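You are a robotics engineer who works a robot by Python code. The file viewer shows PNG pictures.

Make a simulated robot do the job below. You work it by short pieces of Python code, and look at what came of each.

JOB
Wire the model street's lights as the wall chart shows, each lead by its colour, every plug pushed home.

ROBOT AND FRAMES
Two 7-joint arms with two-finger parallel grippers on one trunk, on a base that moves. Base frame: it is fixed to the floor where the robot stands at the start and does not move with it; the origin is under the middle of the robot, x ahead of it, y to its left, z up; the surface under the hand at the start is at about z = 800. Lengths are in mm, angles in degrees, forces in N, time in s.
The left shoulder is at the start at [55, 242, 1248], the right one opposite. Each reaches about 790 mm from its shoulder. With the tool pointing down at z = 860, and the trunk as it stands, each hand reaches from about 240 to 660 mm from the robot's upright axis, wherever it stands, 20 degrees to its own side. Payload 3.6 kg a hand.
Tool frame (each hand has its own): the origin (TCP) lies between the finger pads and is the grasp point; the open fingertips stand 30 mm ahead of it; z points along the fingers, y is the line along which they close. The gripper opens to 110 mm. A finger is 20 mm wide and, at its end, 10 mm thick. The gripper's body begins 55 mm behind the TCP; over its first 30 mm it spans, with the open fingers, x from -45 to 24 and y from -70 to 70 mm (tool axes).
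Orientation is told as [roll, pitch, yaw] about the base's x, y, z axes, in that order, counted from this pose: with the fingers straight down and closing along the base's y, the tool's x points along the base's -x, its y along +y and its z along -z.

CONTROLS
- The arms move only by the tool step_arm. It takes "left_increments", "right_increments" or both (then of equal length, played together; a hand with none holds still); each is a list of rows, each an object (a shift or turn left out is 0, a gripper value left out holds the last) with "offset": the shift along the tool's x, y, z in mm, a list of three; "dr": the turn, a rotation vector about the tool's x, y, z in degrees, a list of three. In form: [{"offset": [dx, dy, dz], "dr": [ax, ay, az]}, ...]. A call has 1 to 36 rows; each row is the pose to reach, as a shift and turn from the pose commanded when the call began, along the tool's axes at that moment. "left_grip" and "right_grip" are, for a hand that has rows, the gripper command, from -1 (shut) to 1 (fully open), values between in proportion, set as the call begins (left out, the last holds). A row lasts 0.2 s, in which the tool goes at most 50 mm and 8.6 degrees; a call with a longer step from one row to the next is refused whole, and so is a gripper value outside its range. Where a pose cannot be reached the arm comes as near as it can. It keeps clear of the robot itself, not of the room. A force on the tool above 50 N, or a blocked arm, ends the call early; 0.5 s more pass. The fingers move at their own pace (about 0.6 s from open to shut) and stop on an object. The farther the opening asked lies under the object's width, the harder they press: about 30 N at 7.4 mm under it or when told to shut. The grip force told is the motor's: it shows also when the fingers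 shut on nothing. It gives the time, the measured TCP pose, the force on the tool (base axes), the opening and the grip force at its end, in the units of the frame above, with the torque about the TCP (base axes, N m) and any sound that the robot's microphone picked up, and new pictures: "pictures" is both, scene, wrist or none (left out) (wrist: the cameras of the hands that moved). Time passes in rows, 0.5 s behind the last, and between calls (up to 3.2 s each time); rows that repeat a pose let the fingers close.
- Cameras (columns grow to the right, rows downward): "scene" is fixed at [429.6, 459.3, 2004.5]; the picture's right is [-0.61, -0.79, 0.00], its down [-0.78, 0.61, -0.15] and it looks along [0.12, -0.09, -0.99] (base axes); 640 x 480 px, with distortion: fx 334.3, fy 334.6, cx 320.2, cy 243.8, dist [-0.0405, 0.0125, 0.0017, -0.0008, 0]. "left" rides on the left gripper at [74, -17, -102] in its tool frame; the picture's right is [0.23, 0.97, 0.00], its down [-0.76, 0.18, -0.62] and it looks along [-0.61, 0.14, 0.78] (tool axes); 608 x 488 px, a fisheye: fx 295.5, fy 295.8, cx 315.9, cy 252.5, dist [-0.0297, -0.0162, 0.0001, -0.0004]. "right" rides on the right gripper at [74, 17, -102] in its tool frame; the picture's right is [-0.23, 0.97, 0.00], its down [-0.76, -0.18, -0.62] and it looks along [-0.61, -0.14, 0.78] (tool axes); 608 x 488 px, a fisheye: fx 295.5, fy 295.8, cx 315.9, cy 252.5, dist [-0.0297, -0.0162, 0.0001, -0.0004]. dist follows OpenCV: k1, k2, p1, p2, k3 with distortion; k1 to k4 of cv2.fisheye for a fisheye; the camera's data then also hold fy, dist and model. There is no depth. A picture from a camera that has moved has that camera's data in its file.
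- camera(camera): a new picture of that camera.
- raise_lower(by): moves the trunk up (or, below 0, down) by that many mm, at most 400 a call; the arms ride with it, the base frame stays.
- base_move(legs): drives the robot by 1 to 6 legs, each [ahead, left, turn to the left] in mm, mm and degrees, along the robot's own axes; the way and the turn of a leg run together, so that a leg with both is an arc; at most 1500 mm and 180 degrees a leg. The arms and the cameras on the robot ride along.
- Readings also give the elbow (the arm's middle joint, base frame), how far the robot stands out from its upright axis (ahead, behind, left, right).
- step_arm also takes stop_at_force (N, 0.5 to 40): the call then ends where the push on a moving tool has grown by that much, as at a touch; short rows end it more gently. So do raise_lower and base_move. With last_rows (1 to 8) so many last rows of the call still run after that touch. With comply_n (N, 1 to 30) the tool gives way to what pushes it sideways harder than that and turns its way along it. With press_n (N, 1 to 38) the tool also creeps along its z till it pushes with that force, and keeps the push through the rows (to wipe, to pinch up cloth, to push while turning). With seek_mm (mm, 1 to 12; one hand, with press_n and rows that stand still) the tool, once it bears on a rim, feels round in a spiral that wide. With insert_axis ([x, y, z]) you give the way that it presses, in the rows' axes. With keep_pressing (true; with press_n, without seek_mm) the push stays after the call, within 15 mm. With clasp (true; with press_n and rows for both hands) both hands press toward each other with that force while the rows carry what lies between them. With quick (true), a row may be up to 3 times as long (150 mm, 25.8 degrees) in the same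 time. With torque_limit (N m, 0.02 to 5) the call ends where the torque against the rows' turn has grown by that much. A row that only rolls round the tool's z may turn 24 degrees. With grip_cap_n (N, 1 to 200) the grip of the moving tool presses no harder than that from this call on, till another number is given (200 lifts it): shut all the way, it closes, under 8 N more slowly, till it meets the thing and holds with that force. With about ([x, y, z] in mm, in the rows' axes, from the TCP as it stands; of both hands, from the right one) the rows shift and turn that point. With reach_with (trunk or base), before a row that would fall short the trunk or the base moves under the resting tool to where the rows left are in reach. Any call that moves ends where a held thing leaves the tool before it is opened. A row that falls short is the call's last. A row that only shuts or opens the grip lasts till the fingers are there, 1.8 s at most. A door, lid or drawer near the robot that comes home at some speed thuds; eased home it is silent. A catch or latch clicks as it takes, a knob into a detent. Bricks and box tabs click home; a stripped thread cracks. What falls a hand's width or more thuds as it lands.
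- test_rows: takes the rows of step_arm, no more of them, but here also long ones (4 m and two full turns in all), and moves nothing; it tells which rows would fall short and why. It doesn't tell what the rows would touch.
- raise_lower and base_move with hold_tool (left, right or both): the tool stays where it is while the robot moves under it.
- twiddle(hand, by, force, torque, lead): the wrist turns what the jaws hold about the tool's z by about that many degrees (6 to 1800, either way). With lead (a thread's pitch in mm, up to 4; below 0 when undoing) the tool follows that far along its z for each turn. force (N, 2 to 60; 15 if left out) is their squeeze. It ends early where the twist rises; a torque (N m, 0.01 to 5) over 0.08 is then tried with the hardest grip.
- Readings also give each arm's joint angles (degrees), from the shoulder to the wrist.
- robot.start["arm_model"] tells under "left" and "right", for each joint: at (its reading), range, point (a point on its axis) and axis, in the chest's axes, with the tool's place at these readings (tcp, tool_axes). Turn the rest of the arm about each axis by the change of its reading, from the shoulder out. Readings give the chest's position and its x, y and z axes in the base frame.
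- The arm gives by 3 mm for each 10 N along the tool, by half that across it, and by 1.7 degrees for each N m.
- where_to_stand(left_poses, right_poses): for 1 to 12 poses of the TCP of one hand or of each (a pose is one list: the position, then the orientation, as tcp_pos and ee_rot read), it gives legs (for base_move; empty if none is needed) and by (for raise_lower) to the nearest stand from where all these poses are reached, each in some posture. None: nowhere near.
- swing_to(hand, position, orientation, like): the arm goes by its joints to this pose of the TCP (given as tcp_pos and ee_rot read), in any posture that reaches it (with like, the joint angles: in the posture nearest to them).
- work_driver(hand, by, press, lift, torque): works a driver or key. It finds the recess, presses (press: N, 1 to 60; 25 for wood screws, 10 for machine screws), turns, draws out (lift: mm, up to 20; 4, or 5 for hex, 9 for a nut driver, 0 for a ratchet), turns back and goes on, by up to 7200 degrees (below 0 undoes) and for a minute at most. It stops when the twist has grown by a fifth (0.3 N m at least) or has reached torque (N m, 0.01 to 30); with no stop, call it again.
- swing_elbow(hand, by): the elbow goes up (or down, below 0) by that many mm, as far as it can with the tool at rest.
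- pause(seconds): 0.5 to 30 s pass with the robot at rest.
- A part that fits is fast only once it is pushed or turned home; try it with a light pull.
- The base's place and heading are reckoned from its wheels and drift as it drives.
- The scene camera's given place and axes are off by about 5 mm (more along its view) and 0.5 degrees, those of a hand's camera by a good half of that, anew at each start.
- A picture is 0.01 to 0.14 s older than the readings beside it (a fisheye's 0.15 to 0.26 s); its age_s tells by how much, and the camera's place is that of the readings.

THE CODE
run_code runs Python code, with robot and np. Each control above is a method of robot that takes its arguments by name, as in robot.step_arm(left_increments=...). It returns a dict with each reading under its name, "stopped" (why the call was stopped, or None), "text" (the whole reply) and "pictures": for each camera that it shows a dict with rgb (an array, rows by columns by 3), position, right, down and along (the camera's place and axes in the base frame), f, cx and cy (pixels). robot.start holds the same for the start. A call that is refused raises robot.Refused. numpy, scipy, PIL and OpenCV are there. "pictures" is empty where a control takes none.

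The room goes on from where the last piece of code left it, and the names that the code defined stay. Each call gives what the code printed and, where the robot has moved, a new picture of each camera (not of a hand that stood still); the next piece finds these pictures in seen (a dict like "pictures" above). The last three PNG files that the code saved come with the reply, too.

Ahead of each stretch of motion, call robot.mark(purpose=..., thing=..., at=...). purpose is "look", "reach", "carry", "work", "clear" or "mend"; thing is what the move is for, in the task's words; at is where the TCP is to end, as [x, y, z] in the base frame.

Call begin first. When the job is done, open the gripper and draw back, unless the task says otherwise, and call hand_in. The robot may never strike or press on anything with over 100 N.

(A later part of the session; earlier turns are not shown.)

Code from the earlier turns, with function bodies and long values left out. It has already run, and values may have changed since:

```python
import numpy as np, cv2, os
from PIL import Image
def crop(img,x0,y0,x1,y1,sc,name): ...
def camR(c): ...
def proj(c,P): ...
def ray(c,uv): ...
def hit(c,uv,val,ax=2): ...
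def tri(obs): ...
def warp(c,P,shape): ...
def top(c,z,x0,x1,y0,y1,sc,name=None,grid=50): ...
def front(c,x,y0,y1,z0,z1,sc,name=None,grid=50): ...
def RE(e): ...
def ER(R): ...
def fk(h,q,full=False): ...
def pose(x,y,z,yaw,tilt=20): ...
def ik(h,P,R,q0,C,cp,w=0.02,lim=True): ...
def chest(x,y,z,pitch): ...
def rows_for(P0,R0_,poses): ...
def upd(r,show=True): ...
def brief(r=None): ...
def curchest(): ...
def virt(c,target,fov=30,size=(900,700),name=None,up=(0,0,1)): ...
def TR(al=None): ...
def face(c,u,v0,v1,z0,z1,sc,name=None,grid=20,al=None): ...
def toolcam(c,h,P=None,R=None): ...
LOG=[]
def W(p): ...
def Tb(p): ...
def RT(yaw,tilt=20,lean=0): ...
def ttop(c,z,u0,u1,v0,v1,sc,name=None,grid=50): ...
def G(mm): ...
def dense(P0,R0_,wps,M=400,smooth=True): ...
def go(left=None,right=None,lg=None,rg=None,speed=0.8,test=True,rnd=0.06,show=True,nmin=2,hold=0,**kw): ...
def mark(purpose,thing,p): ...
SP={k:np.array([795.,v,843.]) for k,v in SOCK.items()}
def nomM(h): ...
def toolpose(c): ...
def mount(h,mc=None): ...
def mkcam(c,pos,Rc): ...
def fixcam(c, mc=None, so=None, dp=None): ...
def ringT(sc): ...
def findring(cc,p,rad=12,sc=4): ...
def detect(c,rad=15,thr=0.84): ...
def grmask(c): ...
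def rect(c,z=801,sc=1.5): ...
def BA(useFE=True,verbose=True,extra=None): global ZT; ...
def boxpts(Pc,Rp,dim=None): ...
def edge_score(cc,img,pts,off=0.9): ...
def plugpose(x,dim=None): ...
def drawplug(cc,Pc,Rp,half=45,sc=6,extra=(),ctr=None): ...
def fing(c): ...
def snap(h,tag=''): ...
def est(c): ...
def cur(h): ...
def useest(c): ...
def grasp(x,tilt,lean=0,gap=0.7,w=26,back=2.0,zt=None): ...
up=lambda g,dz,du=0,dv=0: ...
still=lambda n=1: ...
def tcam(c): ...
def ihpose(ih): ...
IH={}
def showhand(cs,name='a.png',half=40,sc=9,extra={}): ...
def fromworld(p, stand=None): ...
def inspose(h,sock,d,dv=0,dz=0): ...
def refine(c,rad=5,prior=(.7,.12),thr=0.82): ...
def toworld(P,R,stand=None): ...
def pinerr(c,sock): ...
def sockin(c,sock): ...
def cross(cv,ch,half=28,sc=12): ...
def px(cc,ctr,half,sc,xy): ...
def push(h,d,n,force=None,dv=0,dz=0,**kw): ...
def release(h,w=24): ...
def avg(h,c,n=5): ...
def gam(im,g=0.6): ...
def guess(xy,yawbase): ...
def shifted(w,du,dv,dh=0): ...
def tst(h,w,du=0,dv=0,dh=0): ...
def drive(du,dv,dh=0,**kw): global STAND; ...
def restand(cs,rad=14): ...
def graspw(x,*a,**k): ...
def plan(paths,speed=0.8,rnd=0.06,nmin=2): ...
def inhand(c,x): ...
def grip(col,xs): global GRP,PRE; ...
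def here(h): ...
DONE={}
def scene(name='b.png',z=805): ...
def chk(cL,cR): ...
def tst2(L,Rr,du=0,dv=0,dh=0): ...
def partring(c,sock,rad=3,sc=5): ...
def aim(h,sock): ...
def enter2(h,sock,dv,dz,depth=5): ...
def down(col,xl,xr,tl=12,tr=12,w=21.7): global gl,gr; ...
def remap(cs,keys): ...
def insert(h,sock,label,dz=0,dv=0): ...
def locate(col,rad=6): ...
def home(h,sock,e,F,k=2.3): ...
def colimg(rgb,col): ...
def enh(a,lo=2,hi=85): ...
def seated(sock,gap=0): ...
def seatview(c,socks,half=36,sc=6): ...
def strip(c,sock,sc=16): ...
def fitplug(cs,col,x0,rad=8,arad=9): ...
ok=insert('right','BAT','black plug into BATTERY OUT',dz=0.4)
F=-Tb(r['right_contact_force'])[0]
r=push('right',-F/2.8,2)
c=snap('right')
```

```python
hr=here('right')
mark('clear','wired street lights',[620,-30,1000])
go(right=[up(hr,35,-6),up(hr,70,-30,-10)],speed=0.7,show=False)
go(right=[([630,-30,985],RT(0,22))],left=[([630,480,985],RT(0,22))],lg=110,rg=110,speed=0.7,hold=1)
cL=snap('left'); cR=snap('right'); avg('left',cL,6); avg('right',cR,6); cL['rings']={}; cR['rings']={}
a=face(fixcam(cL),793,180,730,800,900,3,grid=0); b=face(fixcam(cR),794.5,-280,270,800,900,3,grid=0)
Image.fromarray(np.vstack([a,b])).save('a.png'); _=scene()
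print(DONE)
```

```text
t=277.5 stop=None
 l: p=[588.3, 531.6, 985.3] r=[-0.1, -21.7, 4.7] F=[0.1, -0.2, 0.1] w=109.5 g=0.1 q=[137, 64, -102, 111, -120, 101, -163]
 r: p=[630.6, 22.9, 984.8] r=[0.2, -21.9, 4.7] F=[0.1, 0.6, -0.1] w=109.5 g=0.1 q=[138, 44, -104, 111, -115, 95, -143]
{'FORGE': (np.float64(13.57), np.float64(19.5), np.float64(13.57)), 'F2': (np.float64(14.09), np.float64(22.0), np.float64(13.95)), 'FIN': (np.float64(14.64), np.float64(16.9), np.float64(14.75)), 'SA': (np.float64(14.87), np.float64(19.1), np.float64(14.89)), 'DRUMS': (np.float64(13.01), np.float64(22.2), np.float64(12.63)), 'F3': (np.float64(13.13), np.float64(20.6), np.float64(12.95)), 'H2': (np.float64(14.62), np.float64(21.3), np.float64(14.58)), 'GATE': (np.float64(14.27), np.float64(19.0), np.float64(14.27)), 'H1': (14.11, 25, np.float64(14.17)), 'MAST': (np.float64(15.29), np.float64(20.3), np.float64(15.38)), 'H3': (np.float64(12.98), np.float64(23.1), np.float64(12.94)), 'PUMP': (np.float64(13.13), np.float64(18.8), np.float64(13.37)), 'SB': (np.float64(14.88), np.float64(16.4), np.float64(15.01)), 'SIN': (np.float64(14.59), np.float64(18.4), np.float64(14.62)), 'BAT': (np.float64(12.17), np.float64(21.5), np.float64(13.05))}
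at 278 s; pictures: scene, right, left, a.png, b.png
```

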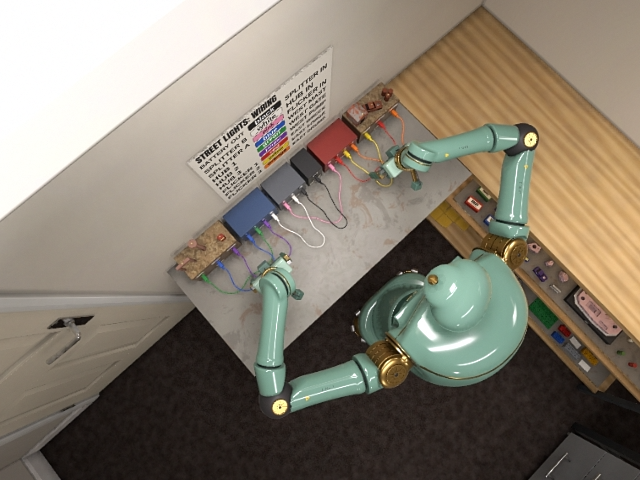

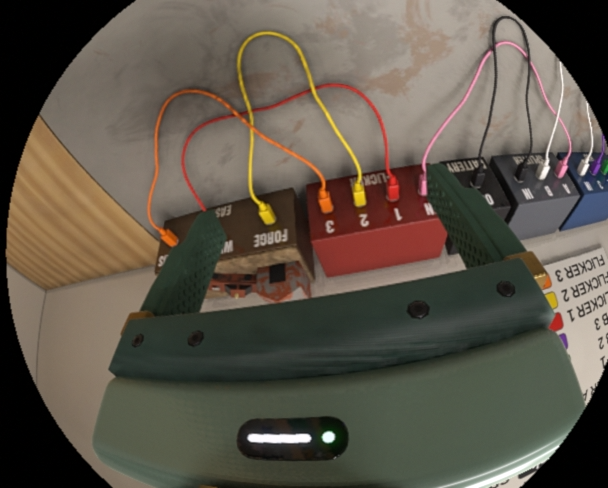

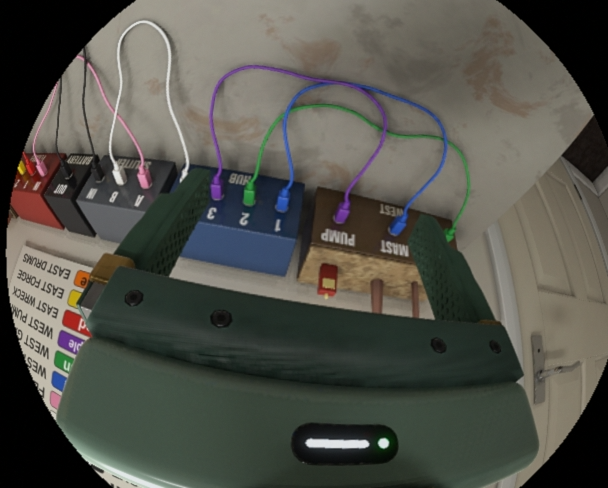

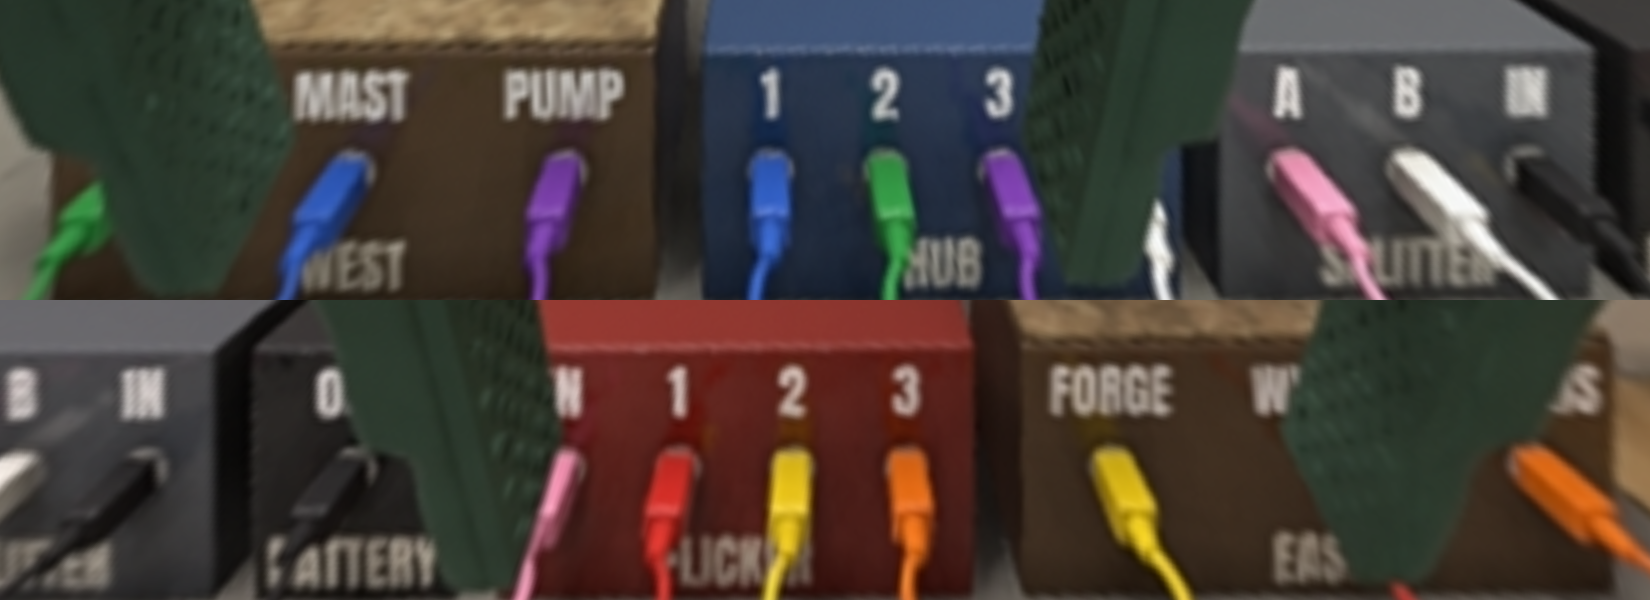

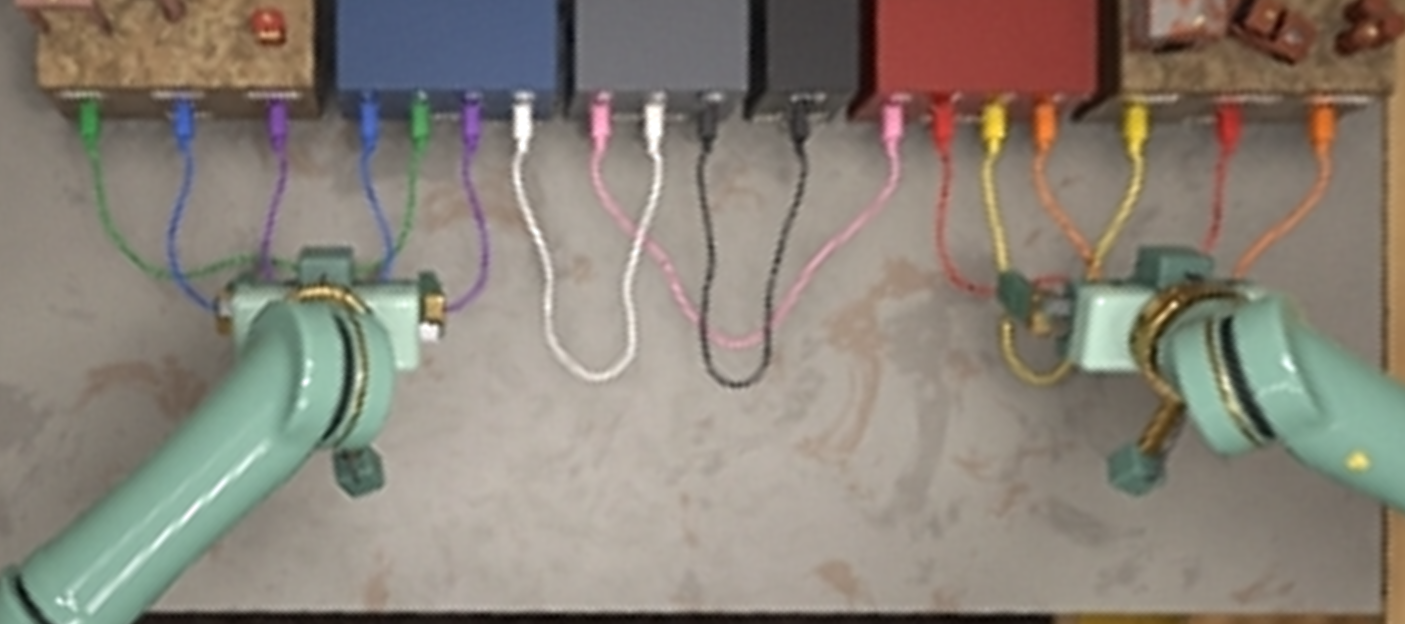

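```python
order=['WRECK','F1','FORGE','F2','FIN','SA','DRUMS','F3','H2','GATE','H1','MAST','H3','PUMP','SB','HIN','SIN','BAT']
last={k:max([i for i,c in enumerate(LOG) if c.get('tag')==k],default=45) for k in order}
last['HIN']+=2
tiles=[]
for k in order:
    best=None
    for i,c in enumerate(LOG):
        if i<=last[k]: continue
        cc=fixcam(c); pts=[W(SP[k]+[du,dv,5.5]) for du in(-8,4) for dv in(-4,4)]; uv=proj(cc,pts).round().astype(int)
        if not((uv>3).all() and (uv[:,0]<604).all() and (uv[:,1]<484).all()): continue
        p,Rm=mount(c['hand']); m=np.zeros((488,608),np.uint8); cv2.circle(m,(316,252),298,255,-1)
        cv2.fillPoly(m,[np.array([(113,262),(510,320),(560,488),(30,488),(80,280)] if c['hand']=='left' else [(120,315),(545,255),(608,488),(70,488)],np.int32)],0)
        for sg in(-1,1): cv2.fillConvexPoly(m,cv2.convexHull(proj(mkcam(c,p,Rm),[(x,sg*y,z) for x in(-11,11) for y in(c['w']/2-1,c['w']/2+15) for z in(-60,31)]).astype(np.int32)),0)
        if not m[uv[:,1],uv[:,0]].all(): continue
        d=Tb(cc['position'])-SP[k]; sc_=np.linalg.norm(d)+0.6*abs(d[1])
        if d[0]<-60 and(best is None or sc_<best[0]): best=(sc_,i)
    t=strip(LOG[best[1]],k,12)[:,22*12:].copy(); cv2.putText(t,k,(5,55),0,0.7,(255,255,0),2); tiles.append(t)
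Image.fromarray(np.vstack([np.hstack(tiles[i:i+6]) for i in(0,6,12)])).save('a.png')
```

```text
at 278 s; pictures: a.png
```

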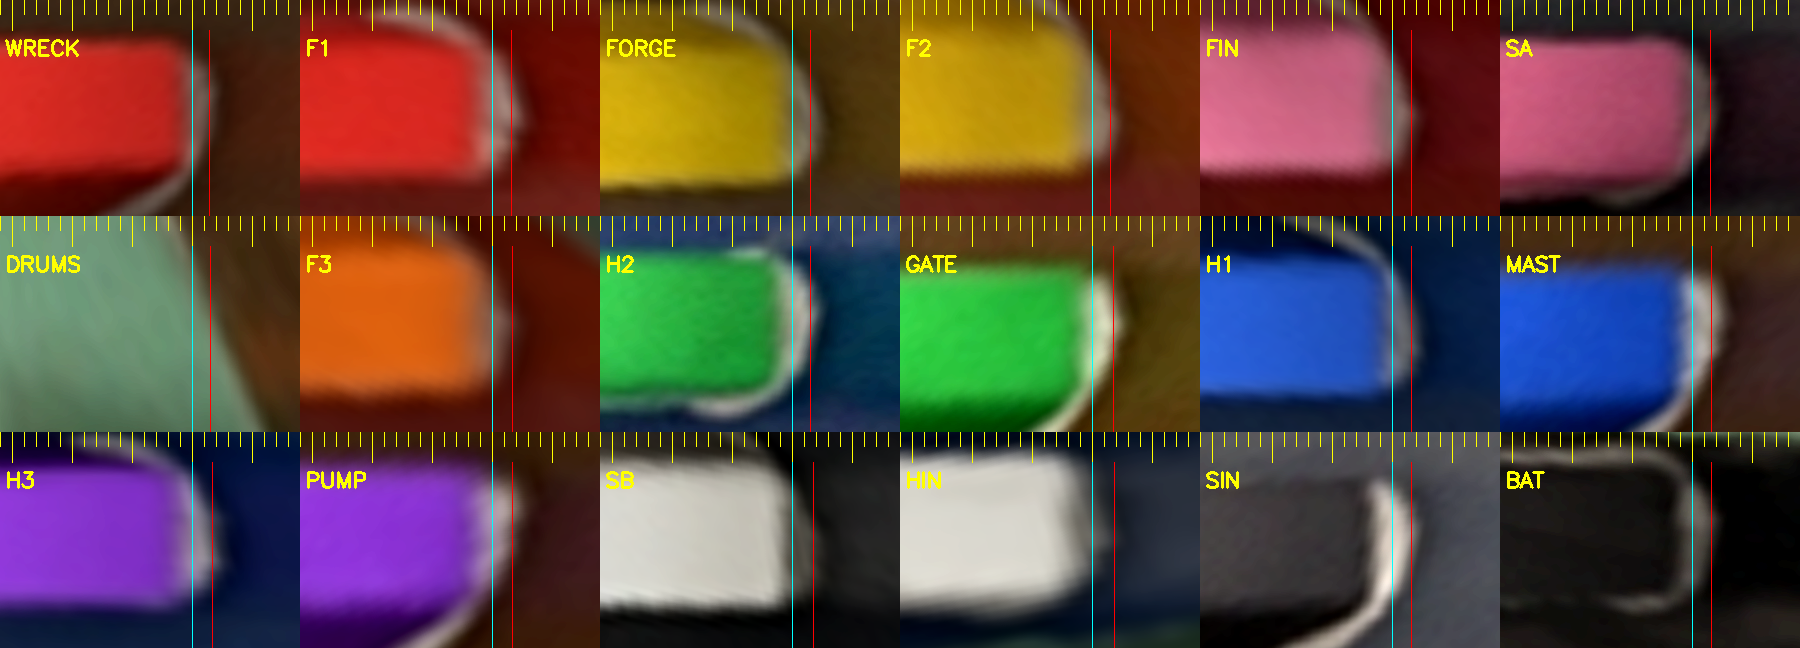

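```python
avg('right',cR,10)
Image.fromarray(np.vstack([np.hstack([strip(cR,a),strip(cR,b)]) for a,b in(('DRUMS','FORGE'),('F3','F2'))])).save('a.png')
```

```text
at 278 s; pictures: a.png
```

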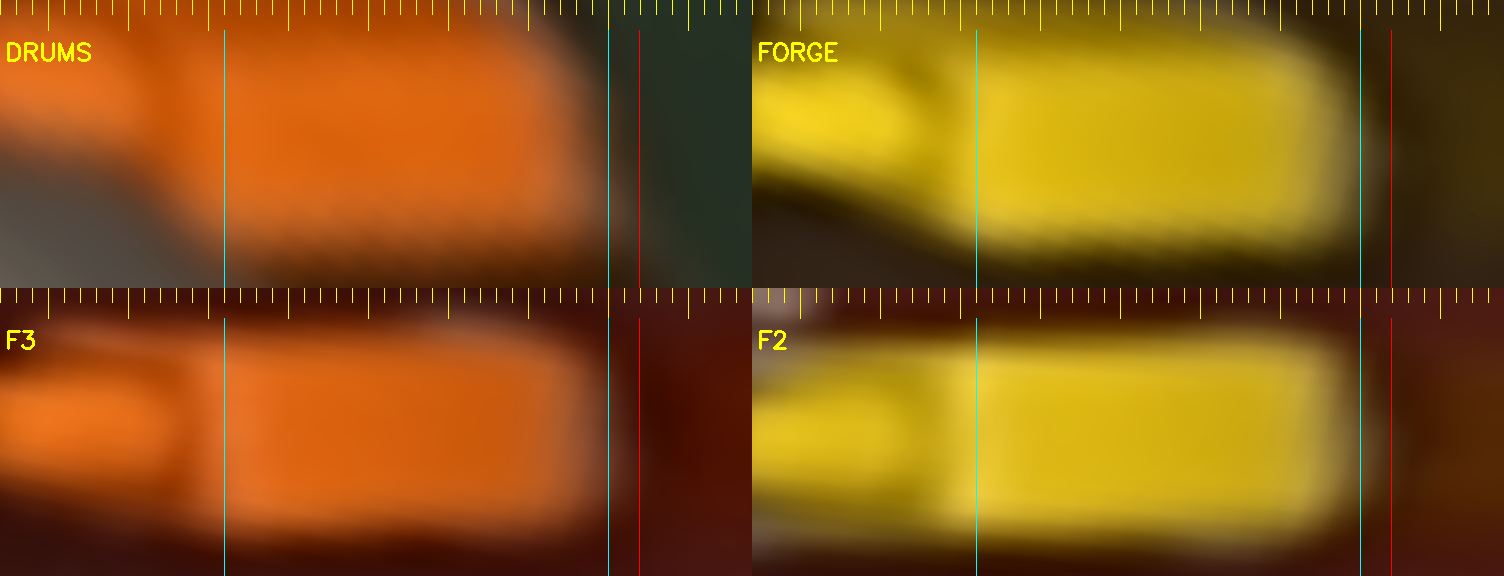

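Request:
hand_in()

```text
Handed in.
```

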